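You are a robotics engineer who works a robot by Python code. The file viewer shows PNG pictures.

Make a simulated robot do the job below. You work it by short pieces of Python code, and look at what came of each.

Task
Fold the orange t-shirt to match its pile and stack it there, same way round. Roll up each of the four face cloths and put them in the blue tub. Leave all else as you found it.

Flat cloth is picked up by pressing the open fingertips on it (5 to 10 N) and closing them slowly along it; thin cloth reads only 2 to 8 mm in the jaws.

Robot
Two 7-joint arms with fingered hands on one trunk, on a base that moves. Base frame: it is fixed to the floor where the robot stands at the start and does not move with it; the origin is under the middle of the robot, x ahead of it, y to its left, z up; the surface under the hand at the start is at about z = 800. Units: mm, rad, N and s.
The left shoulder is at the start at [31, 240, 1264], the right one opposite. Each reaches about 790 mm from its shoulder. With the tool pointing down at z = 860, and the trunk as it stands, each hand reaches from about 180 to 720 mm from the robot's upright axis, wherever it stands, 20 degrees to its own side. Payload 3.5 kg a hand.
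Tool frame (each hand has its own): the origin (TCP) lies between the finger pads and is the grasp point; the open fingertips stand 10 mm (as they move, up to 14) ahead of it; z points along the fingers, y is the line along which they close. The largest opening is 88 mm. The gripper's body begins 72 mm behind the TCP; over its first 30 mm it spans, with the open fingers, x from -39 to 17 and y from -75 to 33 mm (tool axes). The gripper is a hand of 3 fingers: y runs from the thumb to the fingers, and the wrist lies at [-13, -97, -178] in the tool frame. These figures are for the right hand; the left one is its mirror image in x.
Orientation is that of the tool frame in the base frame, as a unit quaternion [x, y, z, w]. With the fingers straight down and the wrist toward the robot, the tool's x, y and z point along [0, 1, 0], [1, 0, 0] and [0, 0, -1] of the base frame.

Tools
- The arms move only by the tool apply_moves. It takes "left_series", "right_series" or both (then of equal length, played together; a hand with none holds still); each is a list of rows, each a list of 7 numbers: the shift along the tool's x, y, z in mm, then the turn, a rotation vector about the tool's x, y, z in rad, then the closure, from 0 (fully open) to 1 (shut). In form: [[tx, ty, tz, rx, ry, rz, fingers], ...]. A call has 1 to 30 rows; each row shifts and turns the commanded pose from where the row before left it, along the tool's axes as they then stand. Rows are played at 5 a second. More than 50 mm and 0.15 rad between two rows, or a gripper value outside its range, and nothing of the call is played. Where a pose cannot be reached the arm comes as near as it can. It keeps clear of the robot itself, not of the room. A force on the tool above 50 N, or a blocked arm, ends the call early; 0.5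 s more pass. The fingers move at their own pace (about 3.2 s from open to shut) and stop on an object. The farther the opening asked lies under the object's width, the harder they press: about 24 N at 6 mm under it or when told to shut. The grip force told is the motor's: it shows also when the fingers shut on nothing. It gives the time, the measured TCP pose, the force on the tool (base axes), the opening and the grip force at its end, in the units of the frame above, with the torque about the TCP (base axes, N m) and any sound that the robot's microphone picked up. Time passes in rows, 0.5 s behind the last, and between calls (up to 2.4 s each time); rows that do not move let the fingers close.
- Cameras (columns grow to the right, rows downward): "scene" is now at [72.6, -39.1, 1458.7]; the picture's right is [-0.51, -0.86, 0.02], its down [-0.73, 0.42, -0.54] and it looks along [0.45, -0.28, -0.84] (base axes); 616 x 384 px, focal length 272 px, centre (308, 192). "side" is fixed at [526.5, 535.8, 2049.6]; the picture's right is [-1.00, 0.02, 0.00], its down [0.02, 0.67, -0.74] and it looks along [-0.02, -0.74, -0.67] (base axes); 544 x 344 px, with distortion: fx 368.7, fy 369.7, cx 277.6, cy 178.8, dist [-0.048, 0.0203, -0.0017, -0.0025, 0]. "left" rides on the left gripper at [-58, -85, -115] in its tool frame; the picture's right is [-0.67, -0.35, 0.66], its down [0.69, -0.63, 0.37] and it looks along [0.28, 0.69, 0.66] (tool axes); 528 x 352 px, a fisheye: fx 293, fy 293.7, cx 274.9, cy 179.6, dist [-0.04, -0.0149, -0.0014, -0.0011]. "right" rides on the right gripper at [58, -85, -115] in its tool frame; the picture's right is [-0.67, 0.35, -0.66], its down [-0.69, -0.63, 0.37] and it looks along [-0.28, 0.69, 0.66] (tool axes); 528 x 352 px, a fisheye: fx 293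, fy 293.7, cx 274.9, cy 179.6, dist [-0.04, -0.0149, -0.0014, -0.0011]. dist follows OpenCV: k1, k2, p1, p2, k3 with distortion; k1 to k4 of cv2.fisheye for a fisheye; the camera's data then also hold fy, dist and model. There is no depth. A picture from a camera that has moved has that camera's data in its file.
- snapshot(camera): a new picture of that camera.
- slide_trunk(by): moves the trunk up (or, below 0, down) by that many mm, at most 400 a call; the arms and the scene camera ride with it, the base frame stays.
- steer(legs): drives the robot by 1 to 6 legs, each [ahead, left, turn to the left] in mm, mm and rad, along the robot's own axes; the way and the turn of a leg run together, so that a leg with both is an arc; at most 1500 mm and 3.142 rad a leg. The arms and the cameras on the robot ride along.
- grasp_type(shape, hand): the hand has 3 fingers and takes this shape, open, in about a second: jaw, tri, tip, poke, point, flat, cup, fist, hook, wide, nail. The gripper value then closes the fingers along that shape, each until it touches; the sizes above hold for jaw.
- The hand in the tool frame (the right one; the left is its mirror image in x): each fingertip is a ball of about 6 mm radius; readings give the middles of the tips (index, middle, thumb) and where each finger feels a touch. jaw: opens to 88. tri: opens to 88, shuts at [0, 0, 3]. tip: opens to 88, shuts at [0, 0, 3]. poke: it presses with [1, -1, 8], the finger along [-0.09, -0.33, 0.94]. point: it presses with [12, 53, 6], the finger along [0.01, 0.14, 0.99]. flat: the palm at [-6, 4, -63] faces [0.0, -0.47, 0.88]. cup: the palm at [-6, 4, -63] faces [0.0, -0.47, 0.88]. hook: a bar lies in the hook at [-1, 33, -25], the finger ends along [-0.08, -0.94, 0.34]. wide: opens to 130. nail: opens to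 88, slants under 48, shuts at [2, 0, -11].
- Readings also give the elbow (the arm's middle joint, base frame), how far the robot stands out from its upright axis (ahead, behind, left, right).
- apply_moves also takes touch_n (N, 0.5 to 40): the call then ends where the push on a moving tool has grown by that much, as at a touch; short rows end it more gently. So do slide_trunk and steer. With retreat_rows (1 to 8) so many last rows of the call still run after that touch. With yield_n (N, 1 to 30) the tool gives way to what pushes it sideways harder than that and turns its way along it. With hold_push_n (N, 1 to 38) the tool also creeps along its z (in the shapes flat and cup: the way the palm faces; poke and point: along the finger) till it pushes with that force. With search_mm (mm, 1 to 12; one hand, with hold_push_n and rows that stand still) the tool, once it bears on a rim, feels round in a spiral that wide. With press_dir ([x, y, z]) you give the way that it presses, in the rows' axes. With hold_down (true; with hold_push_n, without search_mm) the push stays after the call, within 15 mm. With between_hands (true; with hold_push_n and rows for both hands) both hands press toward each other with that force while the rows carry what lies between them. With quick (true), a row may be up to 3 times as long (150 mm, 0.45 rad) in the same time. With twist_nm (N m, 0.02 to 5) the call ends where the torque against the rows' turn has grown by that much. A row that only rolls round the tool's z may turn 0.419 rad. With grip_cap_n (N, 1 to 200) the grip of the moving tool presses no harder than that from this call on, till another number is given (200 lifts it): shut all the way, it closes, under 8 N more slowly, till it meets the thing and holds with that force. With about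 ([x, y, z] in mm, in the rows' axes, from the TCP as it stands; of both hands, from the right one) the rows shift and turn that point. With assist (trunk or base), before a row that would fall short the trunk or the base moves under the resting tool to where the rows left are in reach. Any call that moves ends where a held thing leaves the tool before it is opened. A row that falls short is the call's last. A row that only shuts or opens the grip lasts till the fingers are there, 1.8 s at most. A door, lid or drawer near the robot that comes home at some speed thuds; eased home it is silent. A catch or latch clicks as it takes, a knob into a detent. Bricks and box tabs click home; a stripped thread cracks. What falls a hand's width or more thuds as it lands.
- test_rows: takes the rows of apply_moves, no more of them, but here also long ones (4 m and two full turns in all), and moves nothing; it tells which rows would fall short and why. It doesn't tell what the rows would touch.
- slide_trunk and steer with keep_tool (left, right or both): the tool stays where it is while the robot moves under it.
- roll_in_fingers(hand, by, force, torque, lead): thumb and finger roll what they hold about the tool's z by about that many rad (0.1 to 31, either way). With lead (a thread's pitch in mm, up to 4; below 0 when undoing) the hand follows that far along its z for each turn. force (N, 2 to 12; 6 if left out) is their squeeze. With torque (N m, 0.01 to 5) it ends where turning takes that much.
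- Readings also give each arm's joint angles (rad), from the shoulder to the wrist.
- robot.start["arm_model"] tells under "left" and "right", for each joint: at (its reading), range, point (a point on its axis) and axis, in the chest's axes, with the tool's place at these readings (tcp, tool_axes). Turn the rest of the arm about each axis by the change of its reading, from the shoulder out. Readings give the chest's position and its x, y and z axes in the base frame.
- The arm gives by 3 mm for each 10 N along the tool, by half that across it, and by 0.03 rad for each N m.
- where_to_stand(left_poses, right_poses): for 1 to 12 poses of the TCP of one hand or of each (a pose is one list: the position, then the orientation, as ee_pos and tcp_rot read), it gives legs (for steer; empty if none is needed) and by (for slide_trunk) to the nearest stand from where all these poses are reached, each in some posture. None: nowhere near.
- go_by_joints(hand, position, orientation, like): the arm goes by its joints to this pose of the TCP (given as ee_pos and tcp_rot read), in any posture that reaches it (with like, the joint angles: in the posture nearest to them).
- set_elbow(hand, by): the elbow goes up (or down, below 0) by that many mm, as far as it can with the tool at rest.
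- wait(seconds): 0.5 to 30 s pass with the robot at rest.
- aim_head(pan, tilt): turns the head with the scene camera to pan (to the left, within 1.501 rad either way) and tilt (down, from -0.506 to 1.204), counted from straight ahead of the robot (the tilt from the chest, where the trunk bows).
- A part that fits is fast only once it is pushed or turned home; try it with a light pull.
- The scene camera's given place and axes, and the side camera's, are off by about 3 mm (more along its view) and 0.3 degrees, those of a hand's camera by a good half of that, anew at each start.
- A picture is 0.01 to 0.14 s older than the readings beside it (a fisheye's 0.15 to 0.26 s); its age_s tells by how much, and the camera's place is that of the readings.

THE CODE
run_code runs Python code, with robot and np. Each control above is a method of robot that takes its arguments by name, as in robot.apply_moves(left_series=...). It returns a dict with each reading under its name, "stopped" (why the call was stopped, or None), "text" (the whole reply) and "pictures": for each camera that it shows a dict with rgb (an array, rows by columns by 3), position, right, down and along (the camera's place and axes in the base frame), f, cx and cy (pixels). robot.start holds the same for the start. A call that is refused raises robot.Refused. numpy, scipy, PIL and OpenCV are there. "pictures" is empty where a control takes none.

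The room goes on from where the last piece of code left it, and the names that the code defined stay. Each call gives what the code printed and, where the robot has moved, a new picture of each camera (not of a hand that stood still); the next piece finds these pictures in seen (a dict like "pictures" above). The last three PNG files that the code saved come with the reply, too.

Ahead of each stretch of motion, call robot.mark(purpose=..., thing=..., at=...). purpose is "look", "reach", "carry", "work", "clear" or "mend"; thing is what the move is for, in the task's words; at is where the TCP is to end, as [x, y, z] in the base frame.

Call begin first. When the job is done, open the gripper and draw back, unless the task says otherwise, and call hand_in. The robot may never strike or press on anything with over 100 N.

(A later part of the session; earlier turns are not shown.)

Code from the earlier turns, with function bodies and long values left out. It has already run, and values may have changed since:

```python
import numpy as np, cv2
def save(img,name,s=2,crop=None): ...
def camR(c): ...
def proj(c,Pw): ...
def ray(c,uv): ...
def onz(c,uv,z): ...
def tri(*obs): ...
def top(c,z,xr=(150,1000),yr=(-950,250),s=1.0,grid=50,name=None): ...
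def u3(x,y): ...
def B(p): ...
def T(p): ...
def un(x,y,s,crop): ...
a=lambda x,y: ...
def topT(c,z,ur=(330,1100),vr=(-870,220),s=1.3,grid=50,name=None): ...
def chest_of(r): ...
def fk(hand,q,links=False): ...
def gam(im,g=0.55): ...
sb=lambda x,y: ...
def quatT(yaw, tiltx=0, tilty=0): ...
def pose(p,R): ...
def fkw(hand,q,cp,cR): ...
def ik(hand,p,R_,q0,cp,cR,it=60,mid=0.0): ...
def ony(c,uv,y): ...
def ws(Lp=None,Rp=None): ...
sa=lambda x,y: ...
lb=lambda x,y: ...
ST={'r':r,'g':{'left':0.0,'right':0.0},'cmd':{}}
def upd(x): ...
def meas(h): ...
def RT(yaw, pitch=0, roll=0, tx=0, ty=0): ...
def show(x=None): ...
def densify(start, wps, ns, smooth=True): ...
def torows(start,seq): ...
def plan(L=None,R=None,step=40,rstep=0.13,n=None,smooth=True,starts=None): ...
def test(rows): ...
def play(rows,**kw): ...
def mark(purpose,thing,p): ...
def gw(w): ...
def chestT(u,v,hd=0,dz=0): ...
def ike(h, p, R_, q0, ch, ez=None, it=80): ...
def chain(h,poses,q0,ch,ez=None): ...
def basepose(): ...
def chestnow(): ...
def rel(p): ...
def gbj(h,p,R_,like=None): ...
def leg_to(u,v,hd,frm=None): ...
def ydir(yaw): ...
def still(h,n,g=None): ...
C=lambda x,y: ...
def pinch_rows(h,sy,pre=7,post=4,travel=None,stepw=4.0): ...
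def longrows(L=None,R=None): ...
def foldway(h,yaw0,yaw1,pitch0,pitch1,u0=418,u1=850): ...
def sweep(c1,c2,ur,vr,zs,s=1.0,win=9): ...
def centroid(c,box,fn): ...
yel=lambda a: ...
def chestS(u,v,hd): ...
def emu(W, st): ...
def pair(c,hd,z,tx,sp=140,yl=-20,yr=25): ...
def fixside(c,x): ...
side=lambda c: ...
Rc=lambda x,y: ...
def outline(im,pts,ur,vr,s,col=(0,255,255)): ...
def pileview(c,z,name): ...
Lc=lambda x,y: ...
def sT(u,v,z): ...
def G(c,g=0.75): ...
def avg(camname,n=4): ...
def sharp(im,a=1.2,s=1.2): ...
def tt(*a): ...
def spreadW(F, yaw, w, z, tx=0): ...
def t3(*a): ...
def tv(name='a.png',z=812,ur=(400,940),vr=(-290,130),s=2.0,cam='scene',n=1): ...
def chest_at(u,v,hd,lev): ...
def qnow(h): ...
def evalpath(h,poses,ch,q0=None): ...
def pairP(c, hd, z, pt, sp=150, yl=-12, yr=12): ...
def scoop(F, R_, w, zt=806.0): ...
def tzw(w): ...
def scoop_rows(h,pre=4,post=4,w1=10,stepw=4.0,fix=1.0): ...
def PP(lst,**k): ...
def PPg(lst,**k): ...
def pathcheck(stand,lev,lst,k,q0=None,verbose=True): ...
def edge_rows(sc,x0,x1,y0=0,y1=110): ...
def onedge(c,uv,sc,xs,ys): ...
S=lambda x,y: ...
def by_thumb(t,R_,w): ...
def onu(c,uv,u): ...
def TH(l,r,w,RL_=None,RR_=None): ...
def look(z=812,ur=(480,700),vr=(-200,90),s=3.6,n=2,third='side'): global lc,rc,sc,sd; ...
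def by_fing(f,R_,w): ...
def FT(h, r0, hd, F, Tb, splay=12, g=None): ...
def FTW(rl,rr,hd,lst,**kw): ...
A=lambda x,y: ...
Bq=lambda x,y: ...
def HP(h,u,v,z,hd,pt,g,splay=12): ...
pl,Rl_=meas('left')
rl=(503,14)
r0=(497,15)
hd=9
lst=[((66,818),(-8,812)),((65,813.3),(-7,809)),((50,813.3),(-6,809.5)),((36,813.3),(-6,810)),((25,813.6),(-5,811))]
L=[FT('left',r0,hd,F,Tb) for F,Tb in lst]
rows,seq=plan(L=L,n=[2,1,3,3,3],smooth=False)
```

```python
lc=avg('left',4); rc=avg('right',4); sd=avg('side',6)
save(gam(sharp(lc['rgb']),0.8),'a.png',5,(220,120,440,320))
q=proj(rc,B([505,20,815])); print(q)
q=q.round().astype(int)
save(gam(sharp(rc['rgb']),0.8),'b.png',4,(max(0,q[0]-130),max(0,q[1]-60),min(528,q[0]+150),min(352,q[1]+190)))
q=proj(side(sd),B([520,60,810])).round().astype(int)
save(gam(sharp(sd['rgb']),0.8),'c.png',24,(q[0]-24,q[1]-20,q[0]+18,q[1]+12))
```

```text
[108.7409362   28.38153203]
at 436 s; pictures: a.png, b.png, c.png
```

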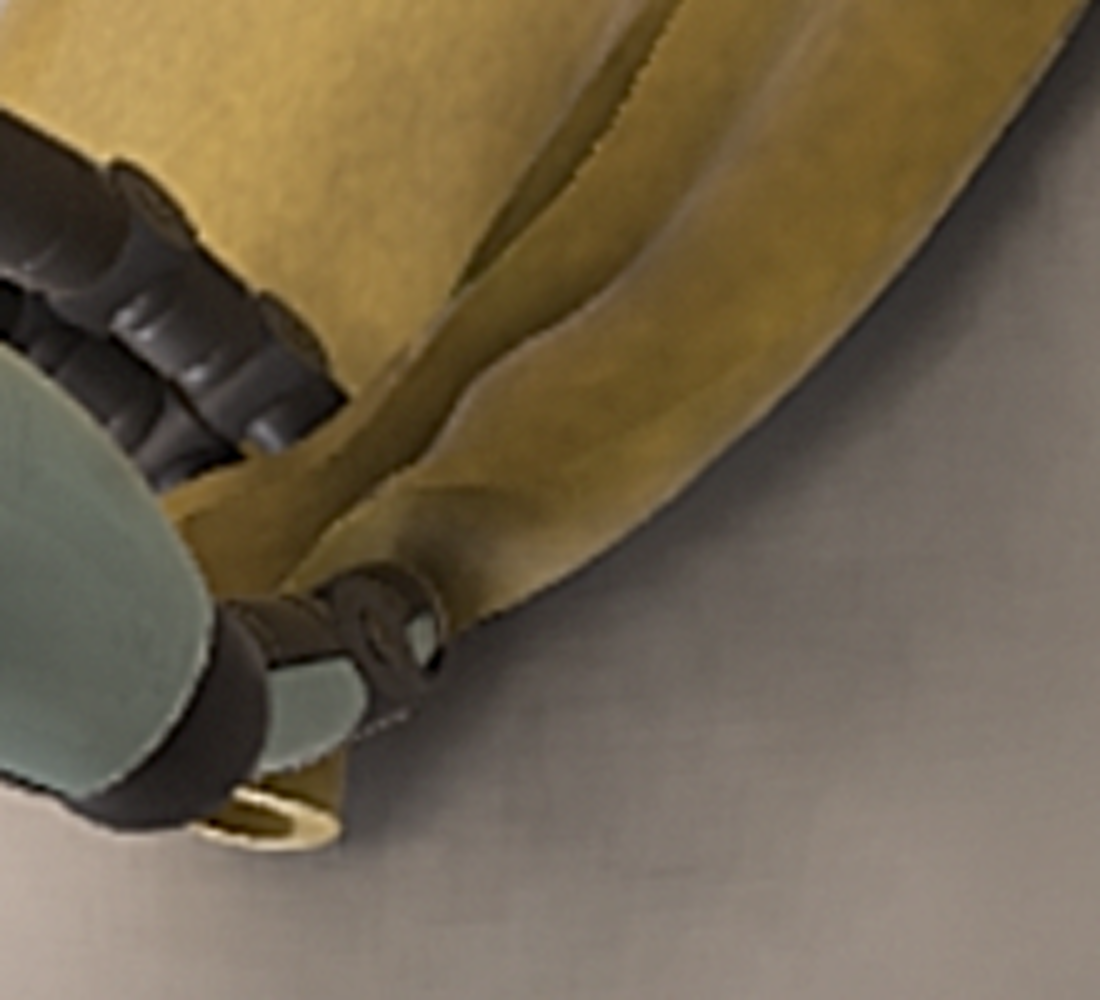

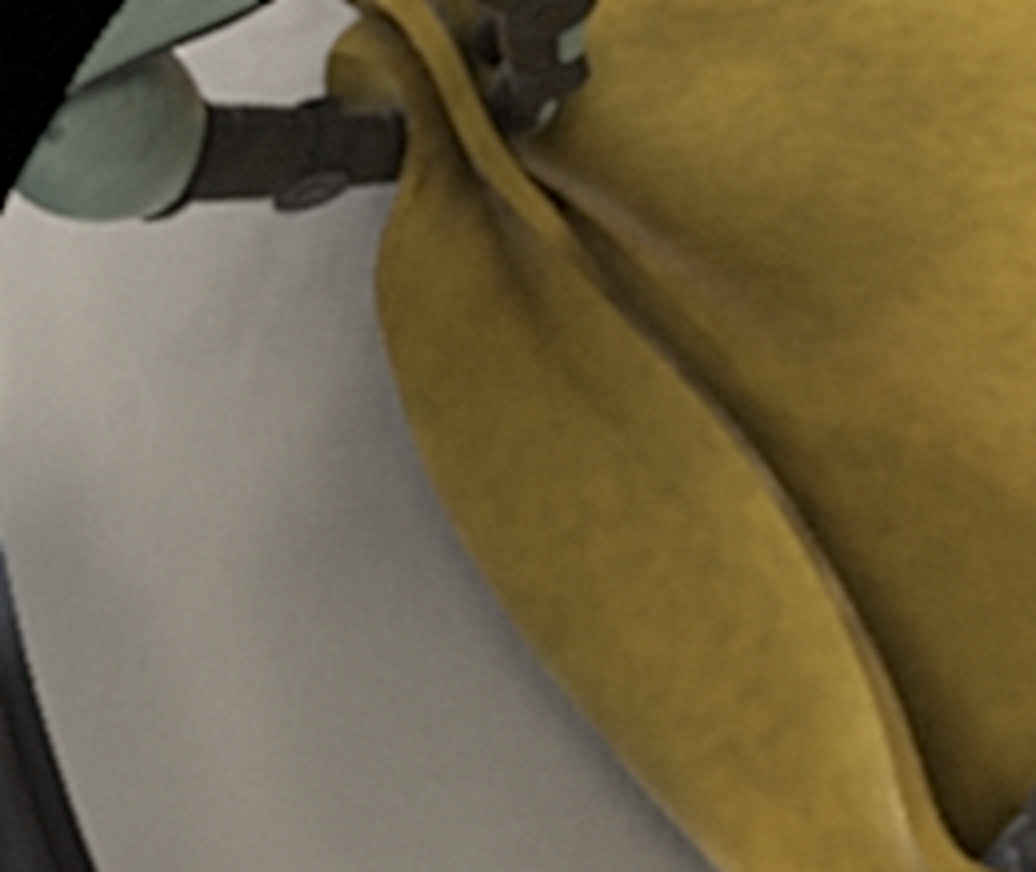

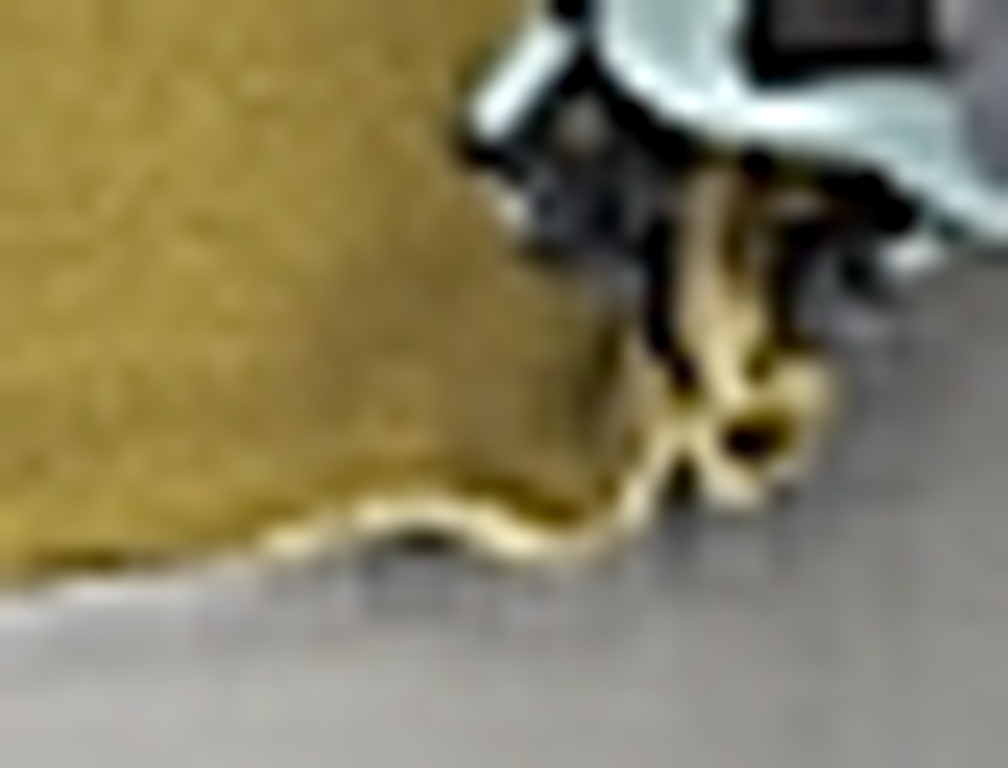

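```python
lst=[((32,815),(-6,811)),((38,824),(-8,816)),((36,842),(-10,830))]
L=[FT('left',r0,hd,F,Tb) for F,Tb in lst]
for p,R_,g in L: print(p.round(1),R_[:,1].round(2),round(88*(1-g),1))
rows,seq=plan(L=L,n=[2,2,2],smooth=False)
if test(rows):
    mark('mend','yellow face cloth',L[-1][0]); x=play(rows); show(); look(812,(440,820),(-240,160))
```

```text
[509.5  17.  816.3] [ 0.99 -0.05  0.1 ] 27.1
[511.3  17.3 823.3] [ 0.98 -0.05  0.17] 35.7
[509.   16.9 839.2] [ 0.97 -0.06  0.25] 36.6
6 rows; ['every row is in reach']
t 437.9 stopped: None
left p [508.6  16.9 839.8] y [ 0.97 -0.06  0.24] z [ 0.25  0.04 -0.97] F [-0.1 -0.8 -0.9] w 36.0 f 0.0 elb [347. 310. 937.] q [0.597, 0.586, -1.176, 2.313, 0.501, -2.133, 2.016]
right p [ 536.8 -134.8  826.5] y [ 0.65  0.32 -0.69] z [-0.7  -0.11 -0.71] F [-1.  -1.4 -0.9] w 0.0 f 24.0 elb [ 488. -400. 1127.] q [1.395, 0.724, -1.555, 1.646, 1.991, -1.379, 1.244]
base [141. -58.] 0.0 chest [ 151.  -58. 1168.] [0.9398, -0.3201, -0.1199] [-245.0, 209.0] [510.0, 260.0, 430.0, 410.0]
  > left joints allow a turn about the tool's z of: [2.094, -1.047]
at 438 s; pictures: scene, left, side, a.png, b.png, c.png
```

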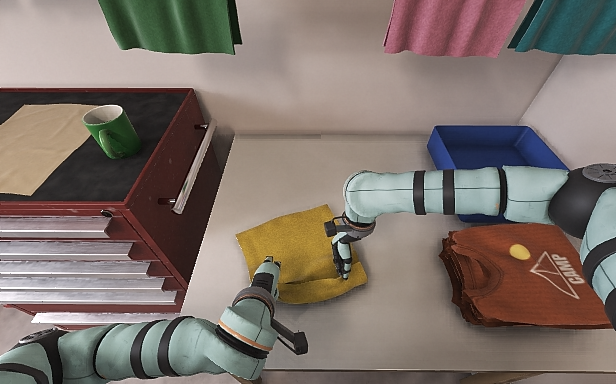

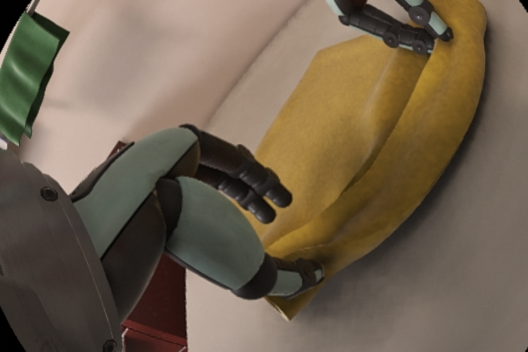

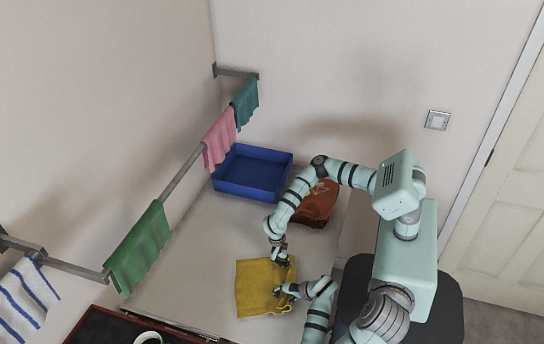

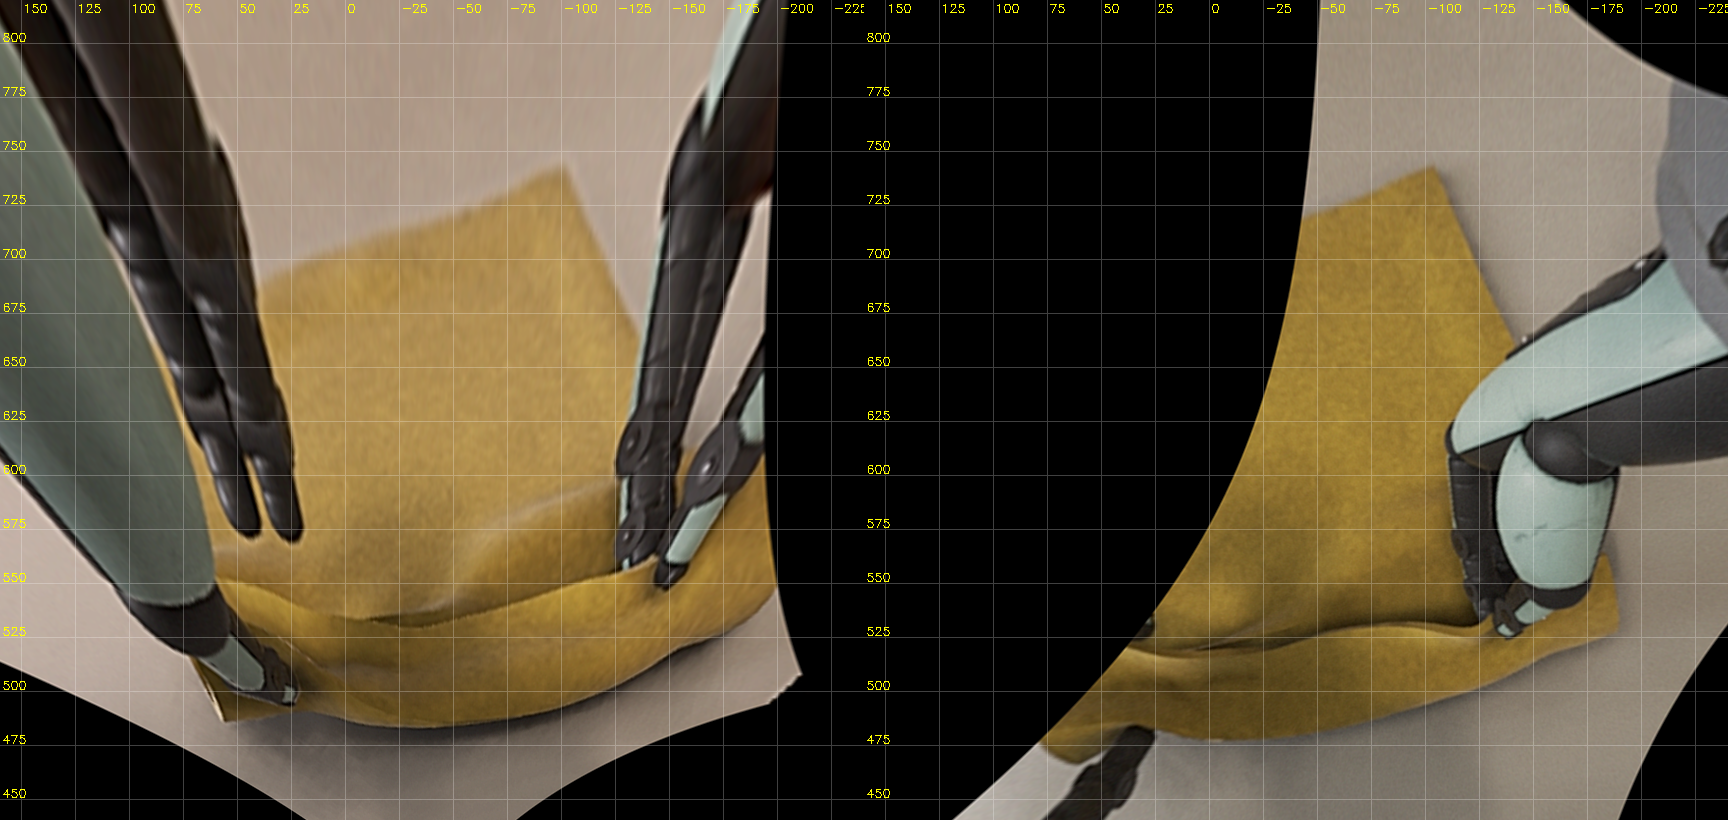

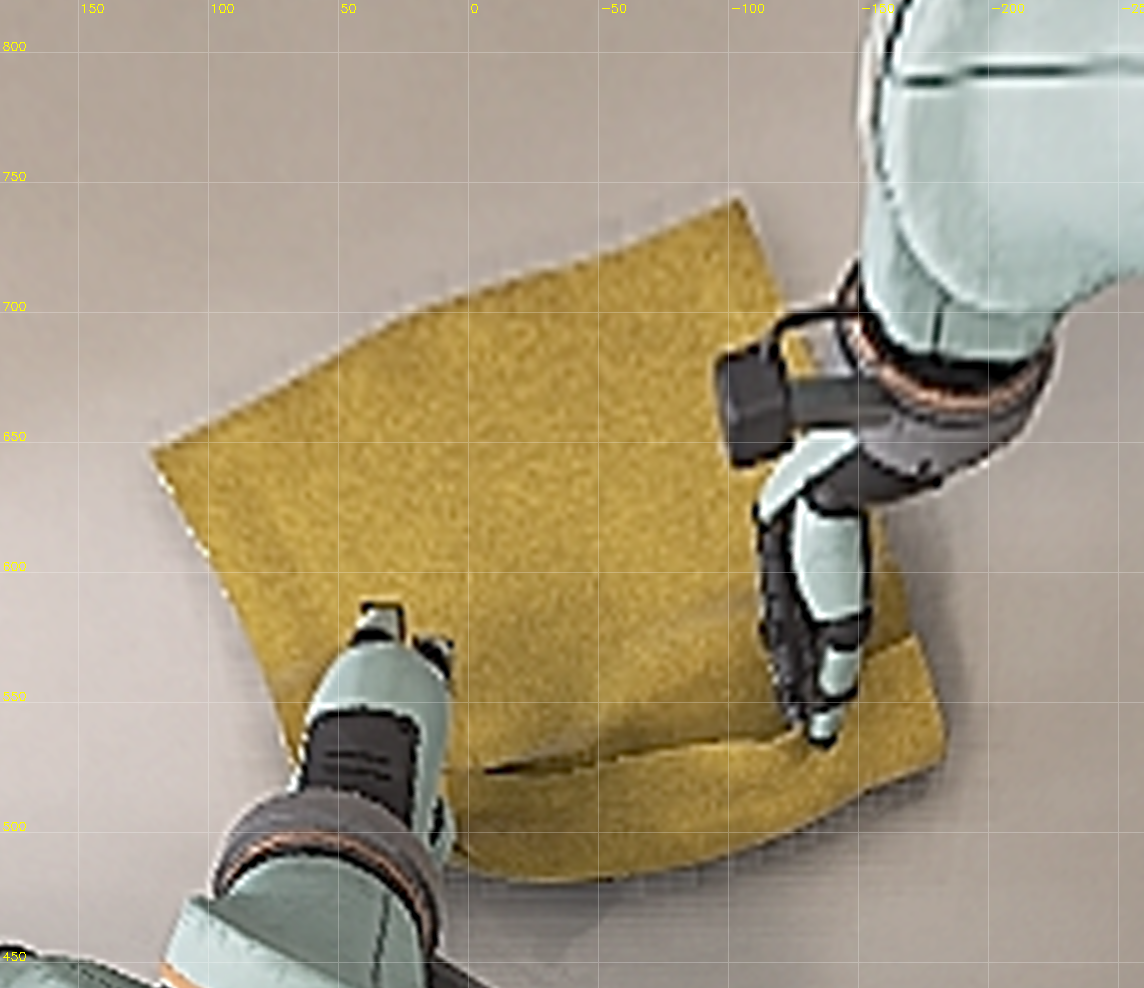

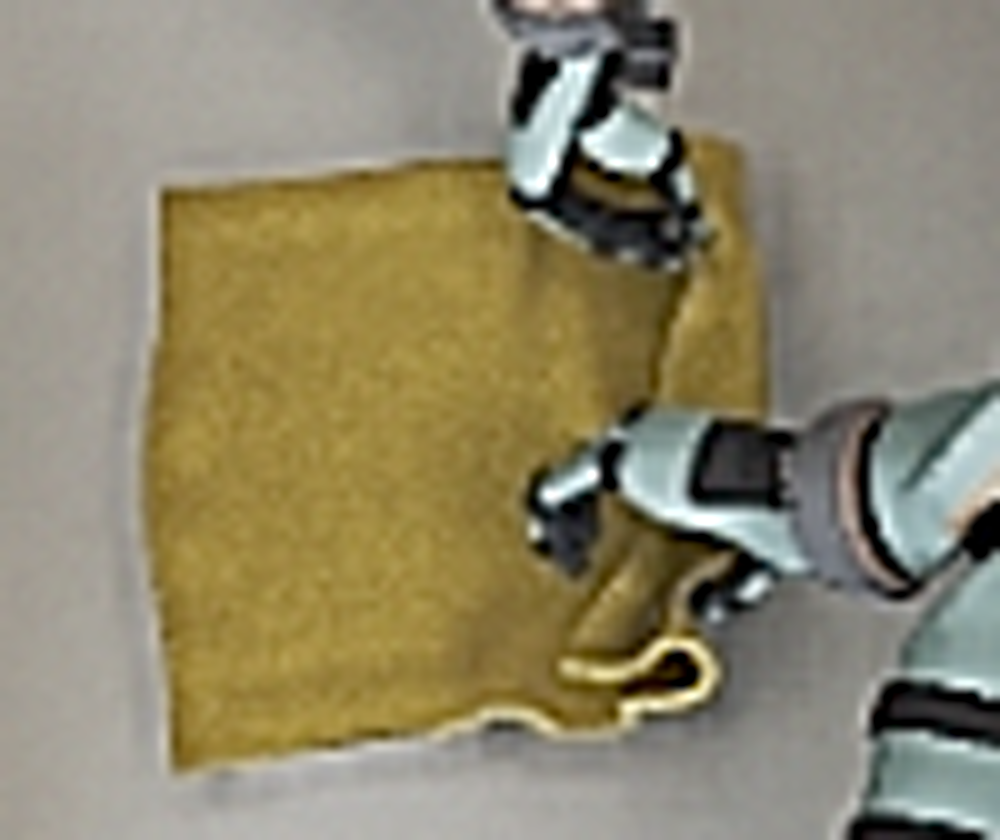

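```python
lc=avg('left',4); rc=avg('right',4); sd=avg('side',6)
save(gam(sharp(lc['rgb']),0.8),'a.png',5,(220,140,440,340))
q=proj(rc,B([505,20,815])).round().astype(int)
save(gam(sharp(rc['rgb']),0.8),'b.png',4,(max(0,q[0]-130),max(0,q[1]-60),min(528,q[0]+150),min(352,q[1]+190)))
q=proj(side(sd),B([520,60,810])).round().astype(int)
save(gam(sharp(sd['rgb']),0.8),'c.png',24,(q[0]-24,q[1]-20,q[0]+18,q[1]+12))
print(ST['r']['text'])
```

```text
time_s: 437.9
left_ee_pos: [486.1, -150.4, 839.8]
left_tcp_rot: [0.824, 0.553, 0.091, 0.087]
left_wrist_force: [-0.4, -0.7, -0.9]
left_ft_torque: [-0.16, -0.16, -0.19]
left_grip_width: 36.0
left_finger_force: 0.0
left_shape: jaw
left_fingertips: [[-4.5, 23.6, 2.7], [8.7, 24.0, 4.4], [0.1, -25.2, 2.1]]
left_joint angles: [0.597, 0.586, -1.176, 2.313, 0.501, -2.133, 2.016]
left_elbow: [429.0, 179.0, 937.0]
right_ee_pos: [463.2, -303.0, 826.5]
right_tcp_rot: [0.642, 0.665, -0.213, -0.318]
right_wrist_force: [-1.4, -1.0, -0.9]
right_ft_torque: [-0.19, 0.09, -0.34]
right_grip_width: 0.0
right_finger_force: 24.0
right_shape: jaw
right_fingertips: [[5.4, 6.3, 2.6], [-8.1, 2.9, 1.7], [2.1, -1.8, 0.5]]
right_joint angles: [1.395, 0.724, -1.555, 1.646, 1.991, -1.379, 1.244]
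right_elbow: [330.0, -538.0, 1127.0]
left joints allow a turn about the tool's z of: [2.094, -1.047]
trunk travel left (down, up): [-245.0, 209.0]
robot x, y, heading: [114.1, -101.4, -0.333]
stands out: [510.0, 260.0, 430.0, 410.0]
chest position: [123.3, -104.5, 1168.5]
chest axes: [[0.9398, -0.3201, -0.1199], [0.3224, 0.9466, 0.0], [0.1135, -0.0387, 0.9928]]
head pan, tilt: [0.0, 0.719]
at 438 s; pictures: a.png, b.png, c.png
```

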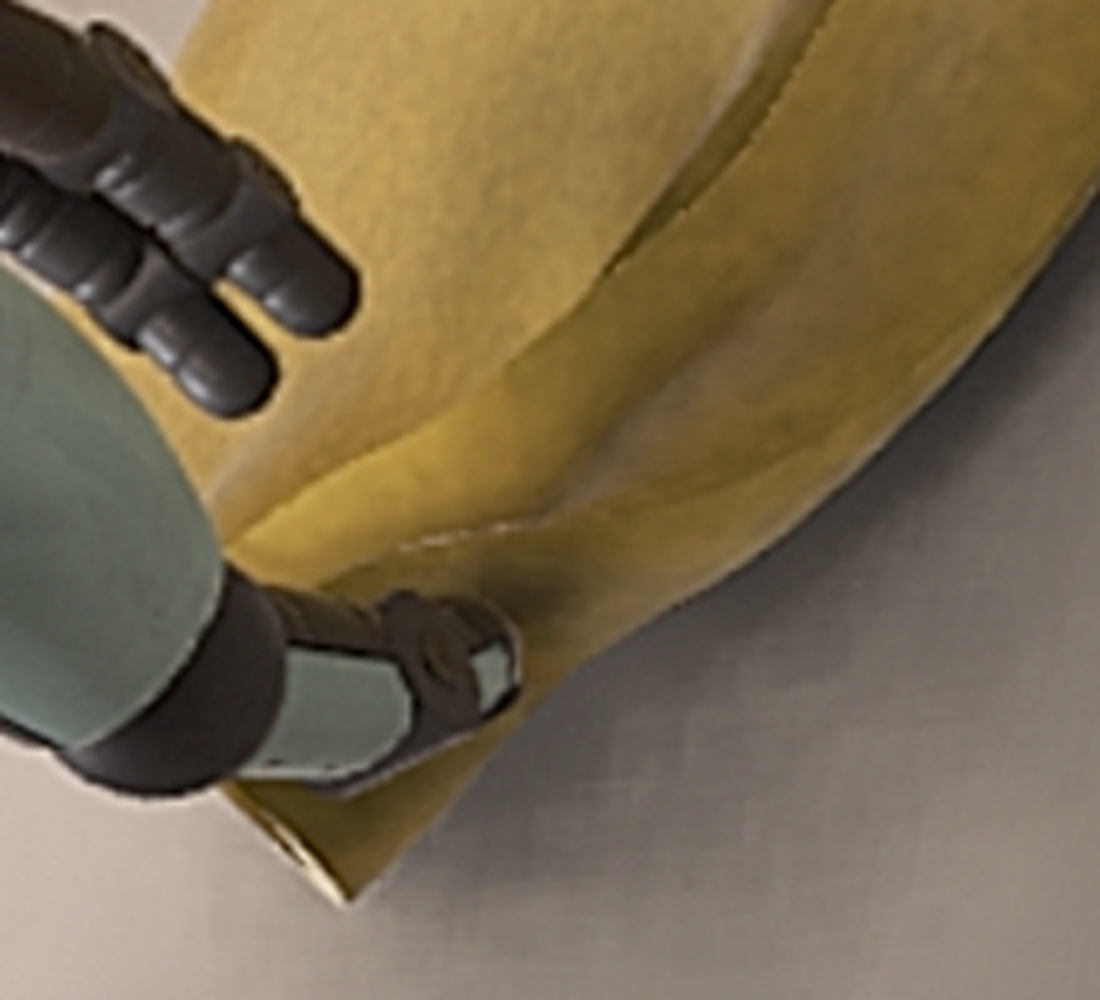

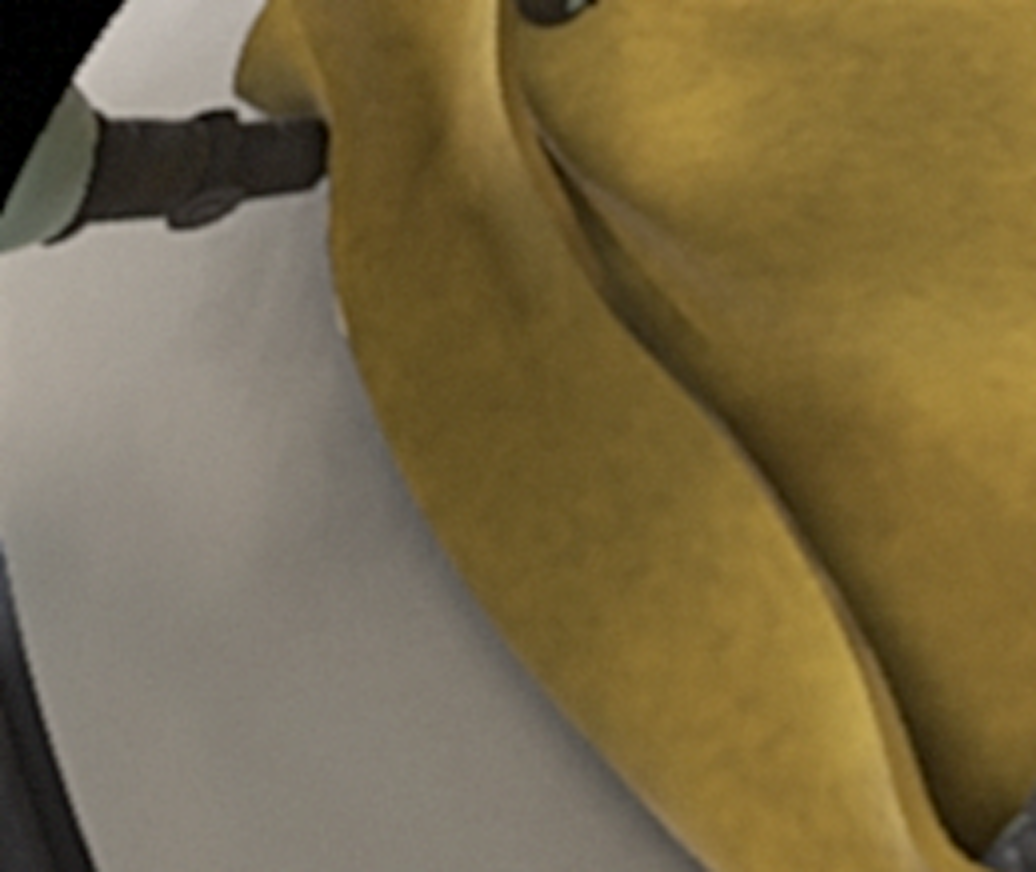

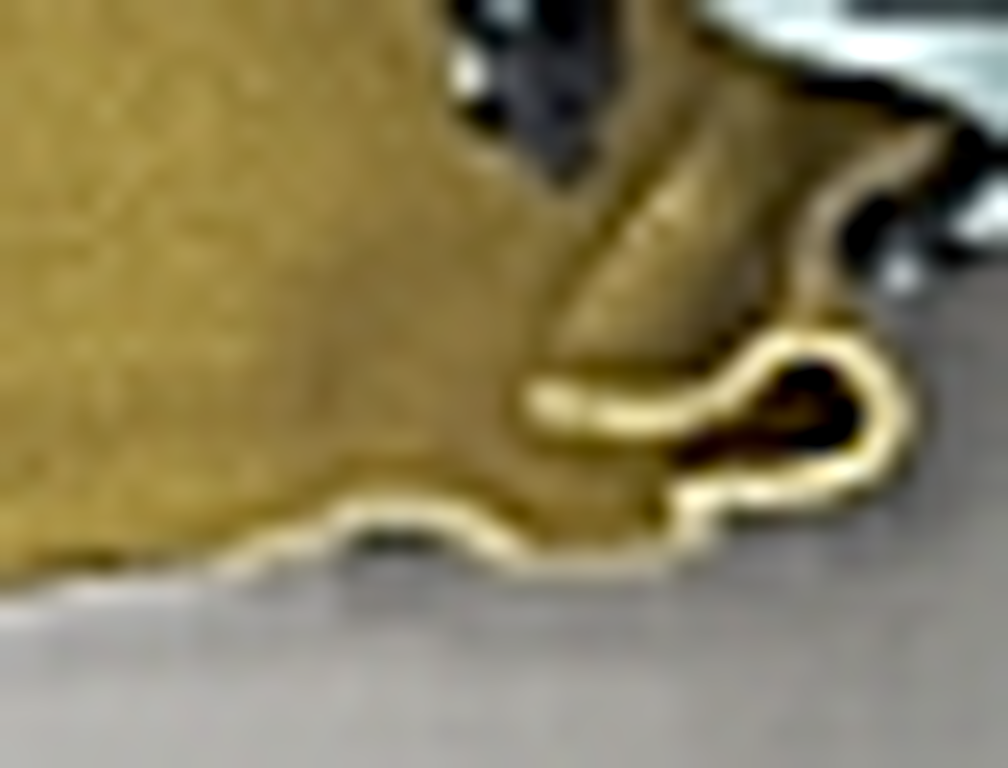

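```python
lst=[((26,840),(-24,824)),((14,852),(-28,842)),((42,846),(10,848)),((62,834),(41,838))]
hds=[9,11,16,20]
L=[FT('left',(497,15),h_,F,Tb) for (F,Tb),h_ in zip(lst,hds)]
# keep the last two near v=22
L[2]=(L[2][0]+[0,-3,0],L[2][1],L[2][2]); L[3]=(L[3][0]+[2,-10,0],L[3][1],L[3][2])
for p,R_,g in L: print(p.round(1),R_[:,1].round(2),round(88*(1-g),1))
rows,seq=plan(L=L,n=[2,2,3,3])
if test(rows):
    mark('mend','yellow face cloth',L[-1][0]); x=play(rows); show(); look(812,(440,820),(-240,160))
```

```text
[497.   15.  835.1] [ 0.95 -0.06  0.3 ] 41.7
[489.4  13.5 850.2] [ 0.97 -0.02  0.23] 32.1
[522.2  19.2 850.3] [ 1.    0.07 -0.06] 20.8
[548.   22.8 839.2] [ 0.97  0.13 -0.18] 9.9
10 rows; ['every row is in reach']
t 440.4 stopped: None
left p [548.8  22.8 838.4] y [ 0.97  0.14 -0.18] z [-0.17 -0.06 -0.98] F [-2.5 -2.   0. ] w 13.3 f 9.4 elb [349. 263. 919.] q [0.569, 0.394, -0.712, 2.084, 1.084, -2.334, 1.972]
right p [ 537.  -134.8  826.4] y [ 0.65  0.32 -0.69] z [-0.7  -0.11 -0.71] F [-1.8 -0.9 -1.4] w 0.0 f 23.7 elb [ 488. -400. 1127.] q [1.395, 0.724, -1.555, 1.648, 1.99, -1.377, 1.244]
base [141. -58.] 0.0 chest [ 151.  -58. 1169.] [0.9397, -0.3201, -0.1202] [-245.0, 209.0] [510.0, 260.0, 390.0, 410.0]
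  > left joints allow a turn about the tool's z of: [4.538, -0.349]
at 440 s; pictures: scene, left, side, a.png, b.png, c.png
```

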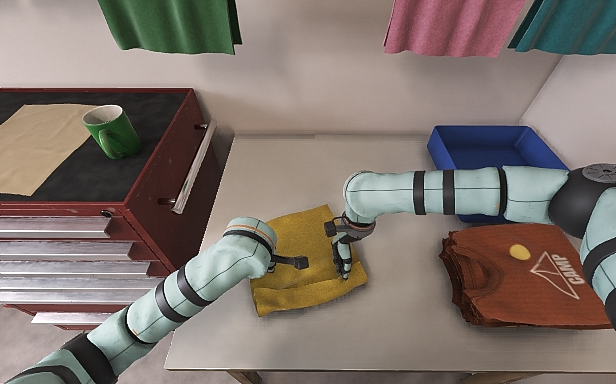

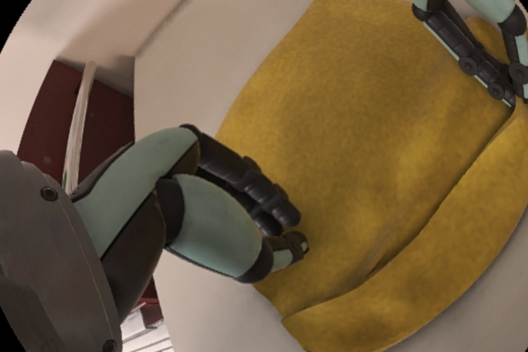

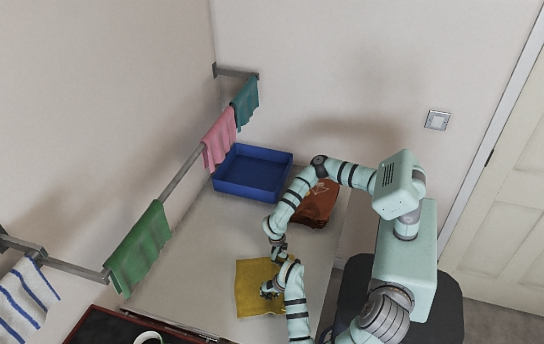

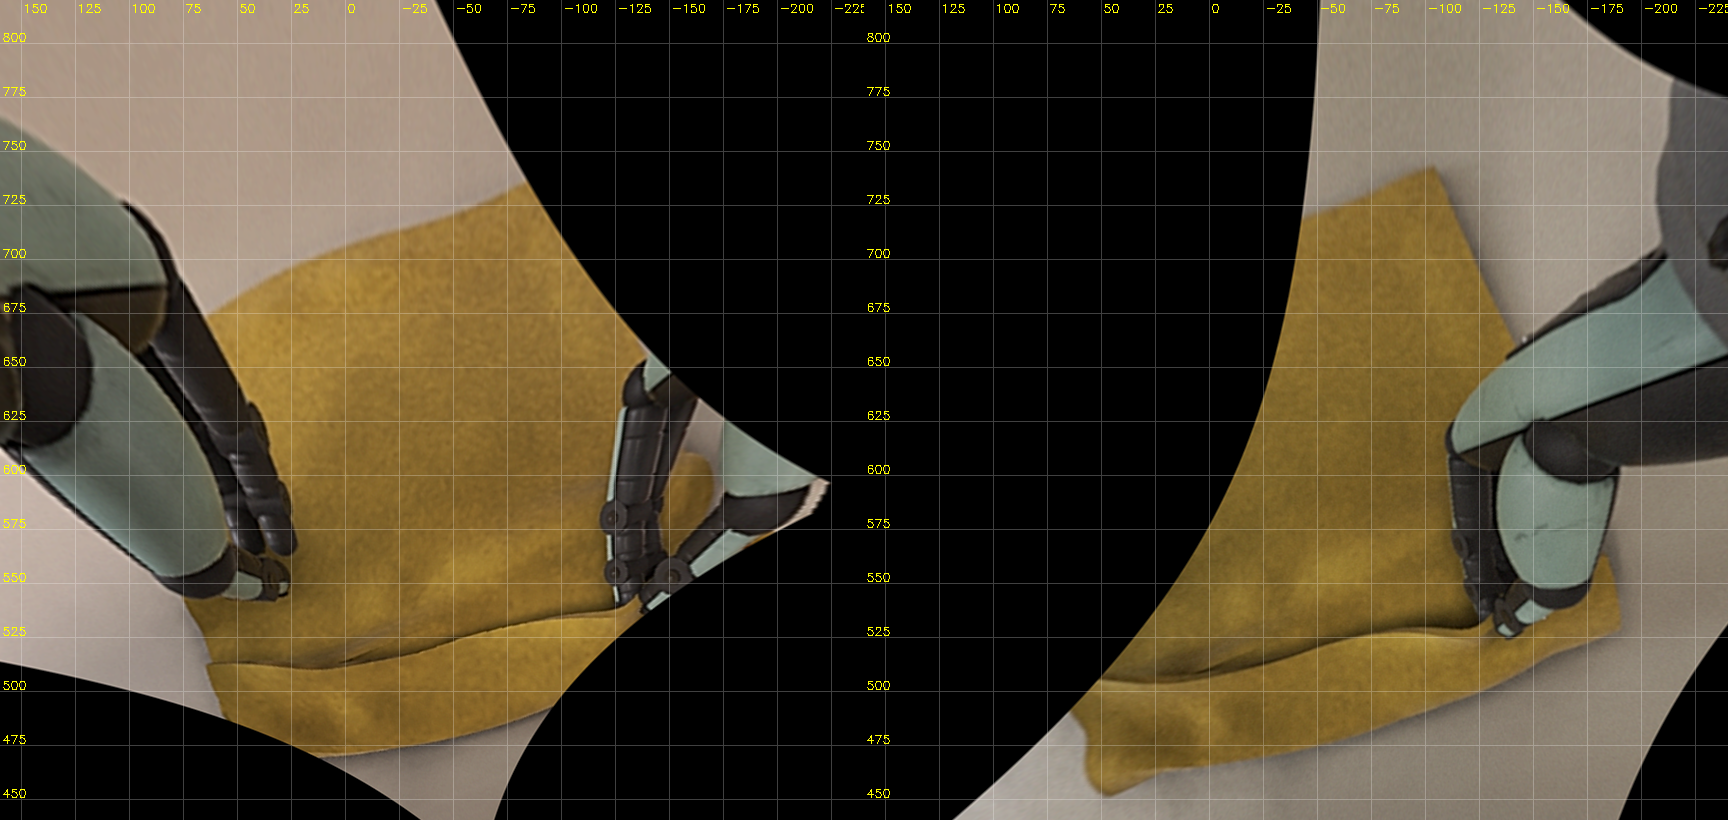

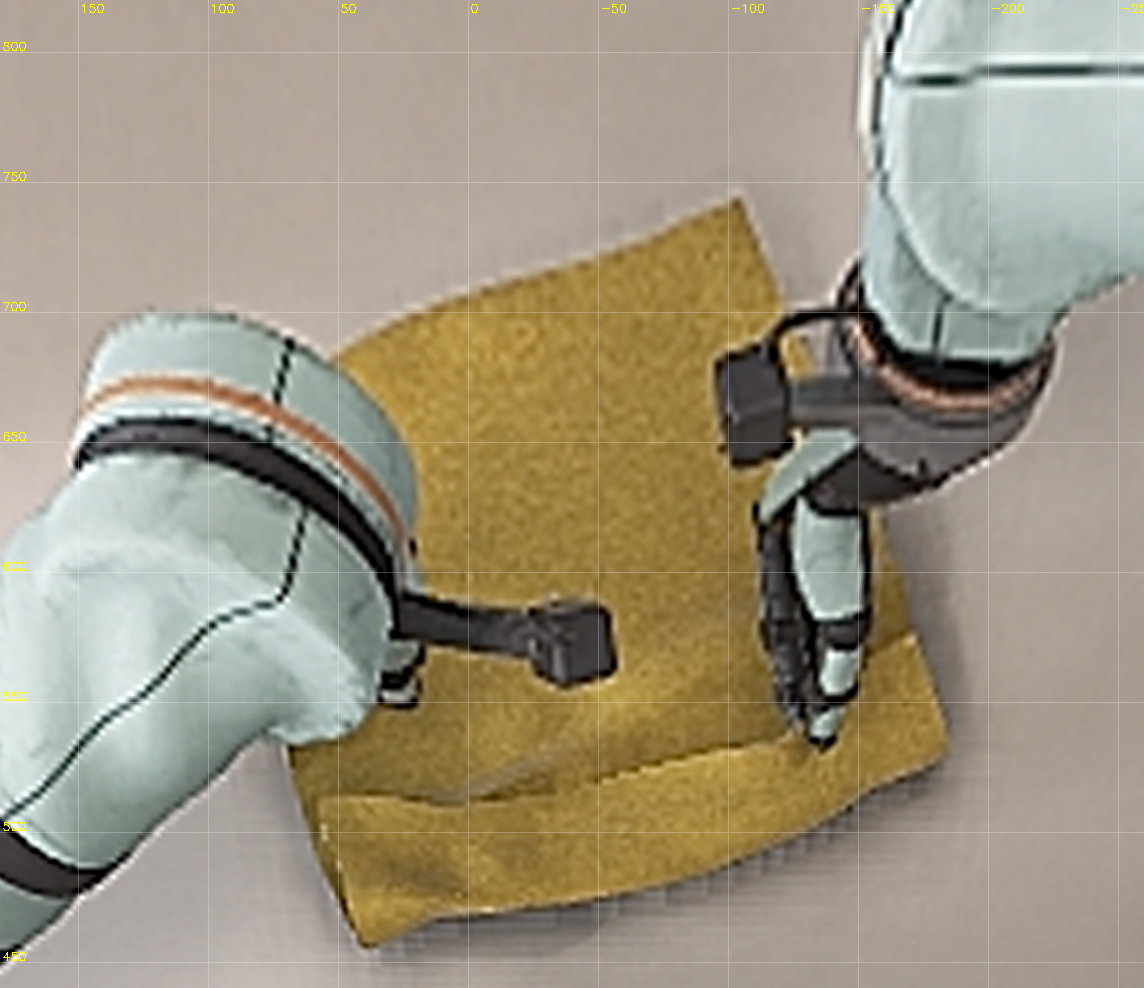

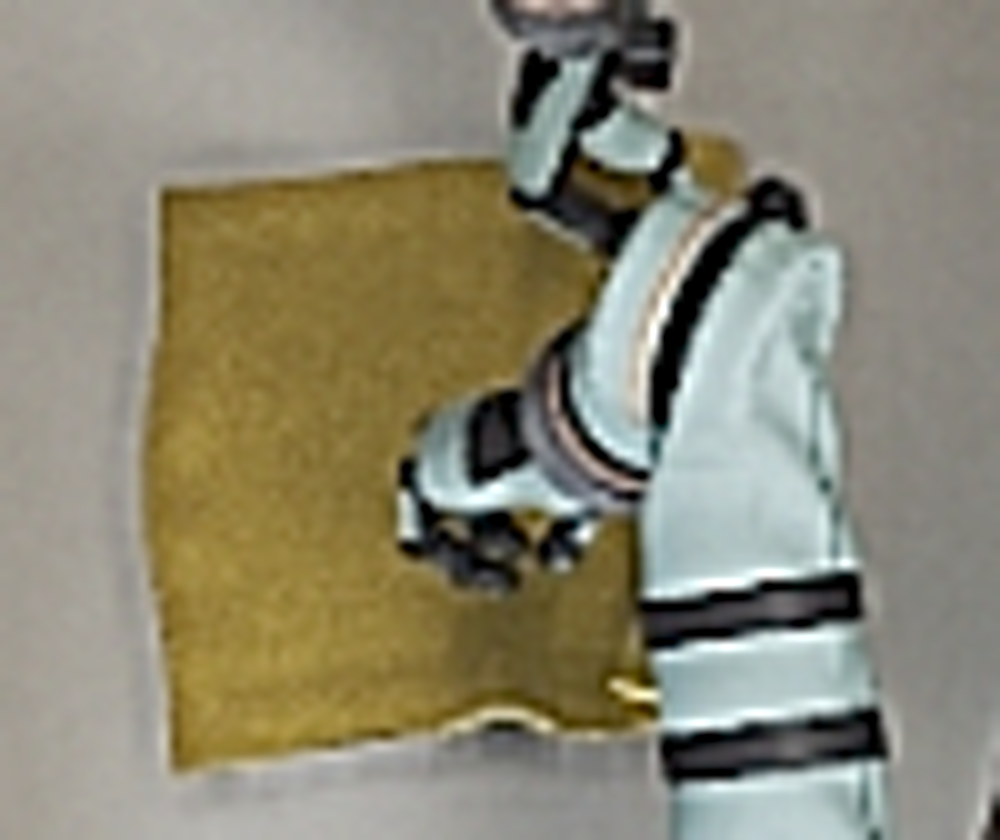

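```python
hd=15; rl=(466,14); rr=(505,-138)
def tipsT(h):
    p,R_=meas(h); return [ (p+R_@np.array(t)).round(1) for t in ST['r'][h+'_fingertips']]
print(tipsT('right')); print(tipsT('left'))
Rl=[((44,817),(24,835)),((62,824),(42,843)),((66,850),(38,858)),((34,846),(-6,836)),((24,834),(-13,822))]
Rw=[FT('right',rr,h_,F,Tb) for (F,Tb),h_ in zip(Rl,[10,11,13,15,15])]
pl=meas('left')
Ll=[((90,838),(68,840)),((80,842),(54,843)),((60,846),(28,843)),((34,846),(-6,836)),((24,834),(-13,822))]
Lw=[FT('left',rl,h_,F,Tb) for (F,Tb),h_ in zip(Ll,[19,18,16,15,15])]
for a,b in zip(Lw,Rw): print(a[0].round(1),round(88*(1-a[2]),1),'|',b[0].round(1),b[1][:,2].round(2),round(88*(1-b[2]),1))
rows,seq=plan(L=Lw,R=Rw,n=[3,2,2,4,2])
test(rows)
```

```text
[array([ 537.6, -128. ,  821. ]), array([ 540.1, -141.7,  822. ]), array([ 534.8, -133.5,  827.6])]
[array([557.1,  19.3, 834.6]), array([557.1,  33.2, 834.9]), array([542.9,  20.8, 839.7])]
[541.   39.8 842.3] 10.6 | [ 540.7 -131.7  828.5] [-0.66 -0.12 -0.74] 15.5
[529.8  34.7 845.8] 14.6 | [ 558.3 -127.6  835.9] [-0.68 -0.13 -0.72] 16.2
[508.   26.  847.8] 20.9 | [ 556.6 -126.1  857.2] [-0.27 -0.06 -0.96] 17.8
[478.7  17.4 844.2] 30.2 | [ 517.7 -134.6  844.2] [ 0.23  0.06 -0.97] 30.2
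[470.3  15.2 831.1] 27.8 | [ 509.3 -136.8  831.1] [ 0.3   0.08 -0.95] 27.8
16 rows; ['every row is in reach']
at 440 s; pictures: scene, side
```

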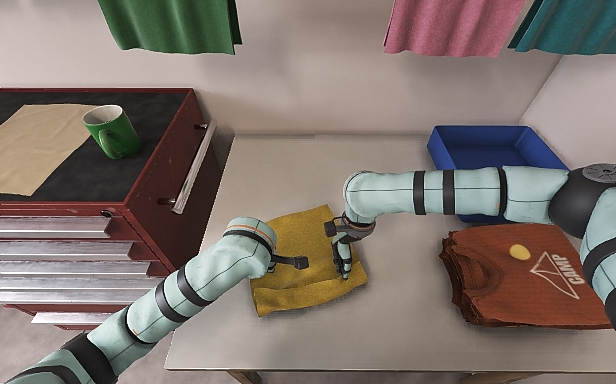

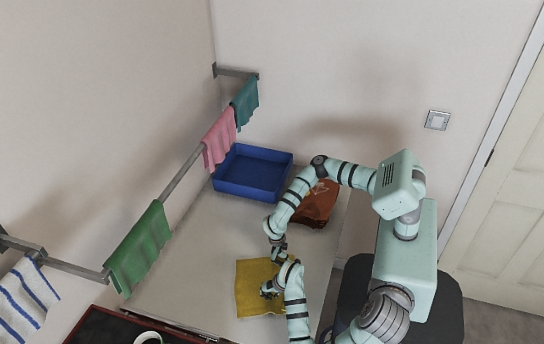

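```python
mark('reach','yellow face cloth',Lw[-1][0])
upd(robot.set_elbow(hand='left',by=150))
Rl[0]=((44,818.5),(24,836.5))
Rw=[FT('right',rr,h_,F,Tb) for (F,Tb),h_ in zip(Rl,[10,11,13,15,15])]
rows,seq=plan(L=Lw,R=Rw,n=[3,2,2,4,2])
if test(rows):
    x=play(rows); show(); look(812,(420,820),(-240,160))
```

```text
16 rows; ['every row is in reach']
t 445.3 stopped: None
left p [469.9  15.  831.7] y [0.95 0.04 0.3 ] z [ 0.3   0.08 -0.95] F [ 0.4 -0.3  1.8] w 27.8 f 0.1 elb [391. 289. 961.] q [0.794, 0.553, -1.52, 2.327, 0.791, -2.611, 2.702]
right p [ 508.4 -136.8  831. ] y [0.85 0.44 0.31] z [ 0.3   0.08 -0.95] F [-1.8  1.   0.5] w 28.4 f 0.0 elb [ 415. -477. 1050.] q [0.995, 0.899, -1.632, 2.358, 0.253, -1.552, 2.007]
base [141. -58.] 0.0 chest [ 150.  -59. 1169.] [0.9399, -0.3201, -0.1189] [-245.0, 209.0] [410.0, 260.0, 410.0, 490.0]
  > left joints allow a turn about the tool's z of: [3.665, -1.047]
  > right joints allow a turn about the tool's z of: [1.745, -3.316]
at 445 s; pictures: scene, right, left, side, a.png, b.png, c.png
```

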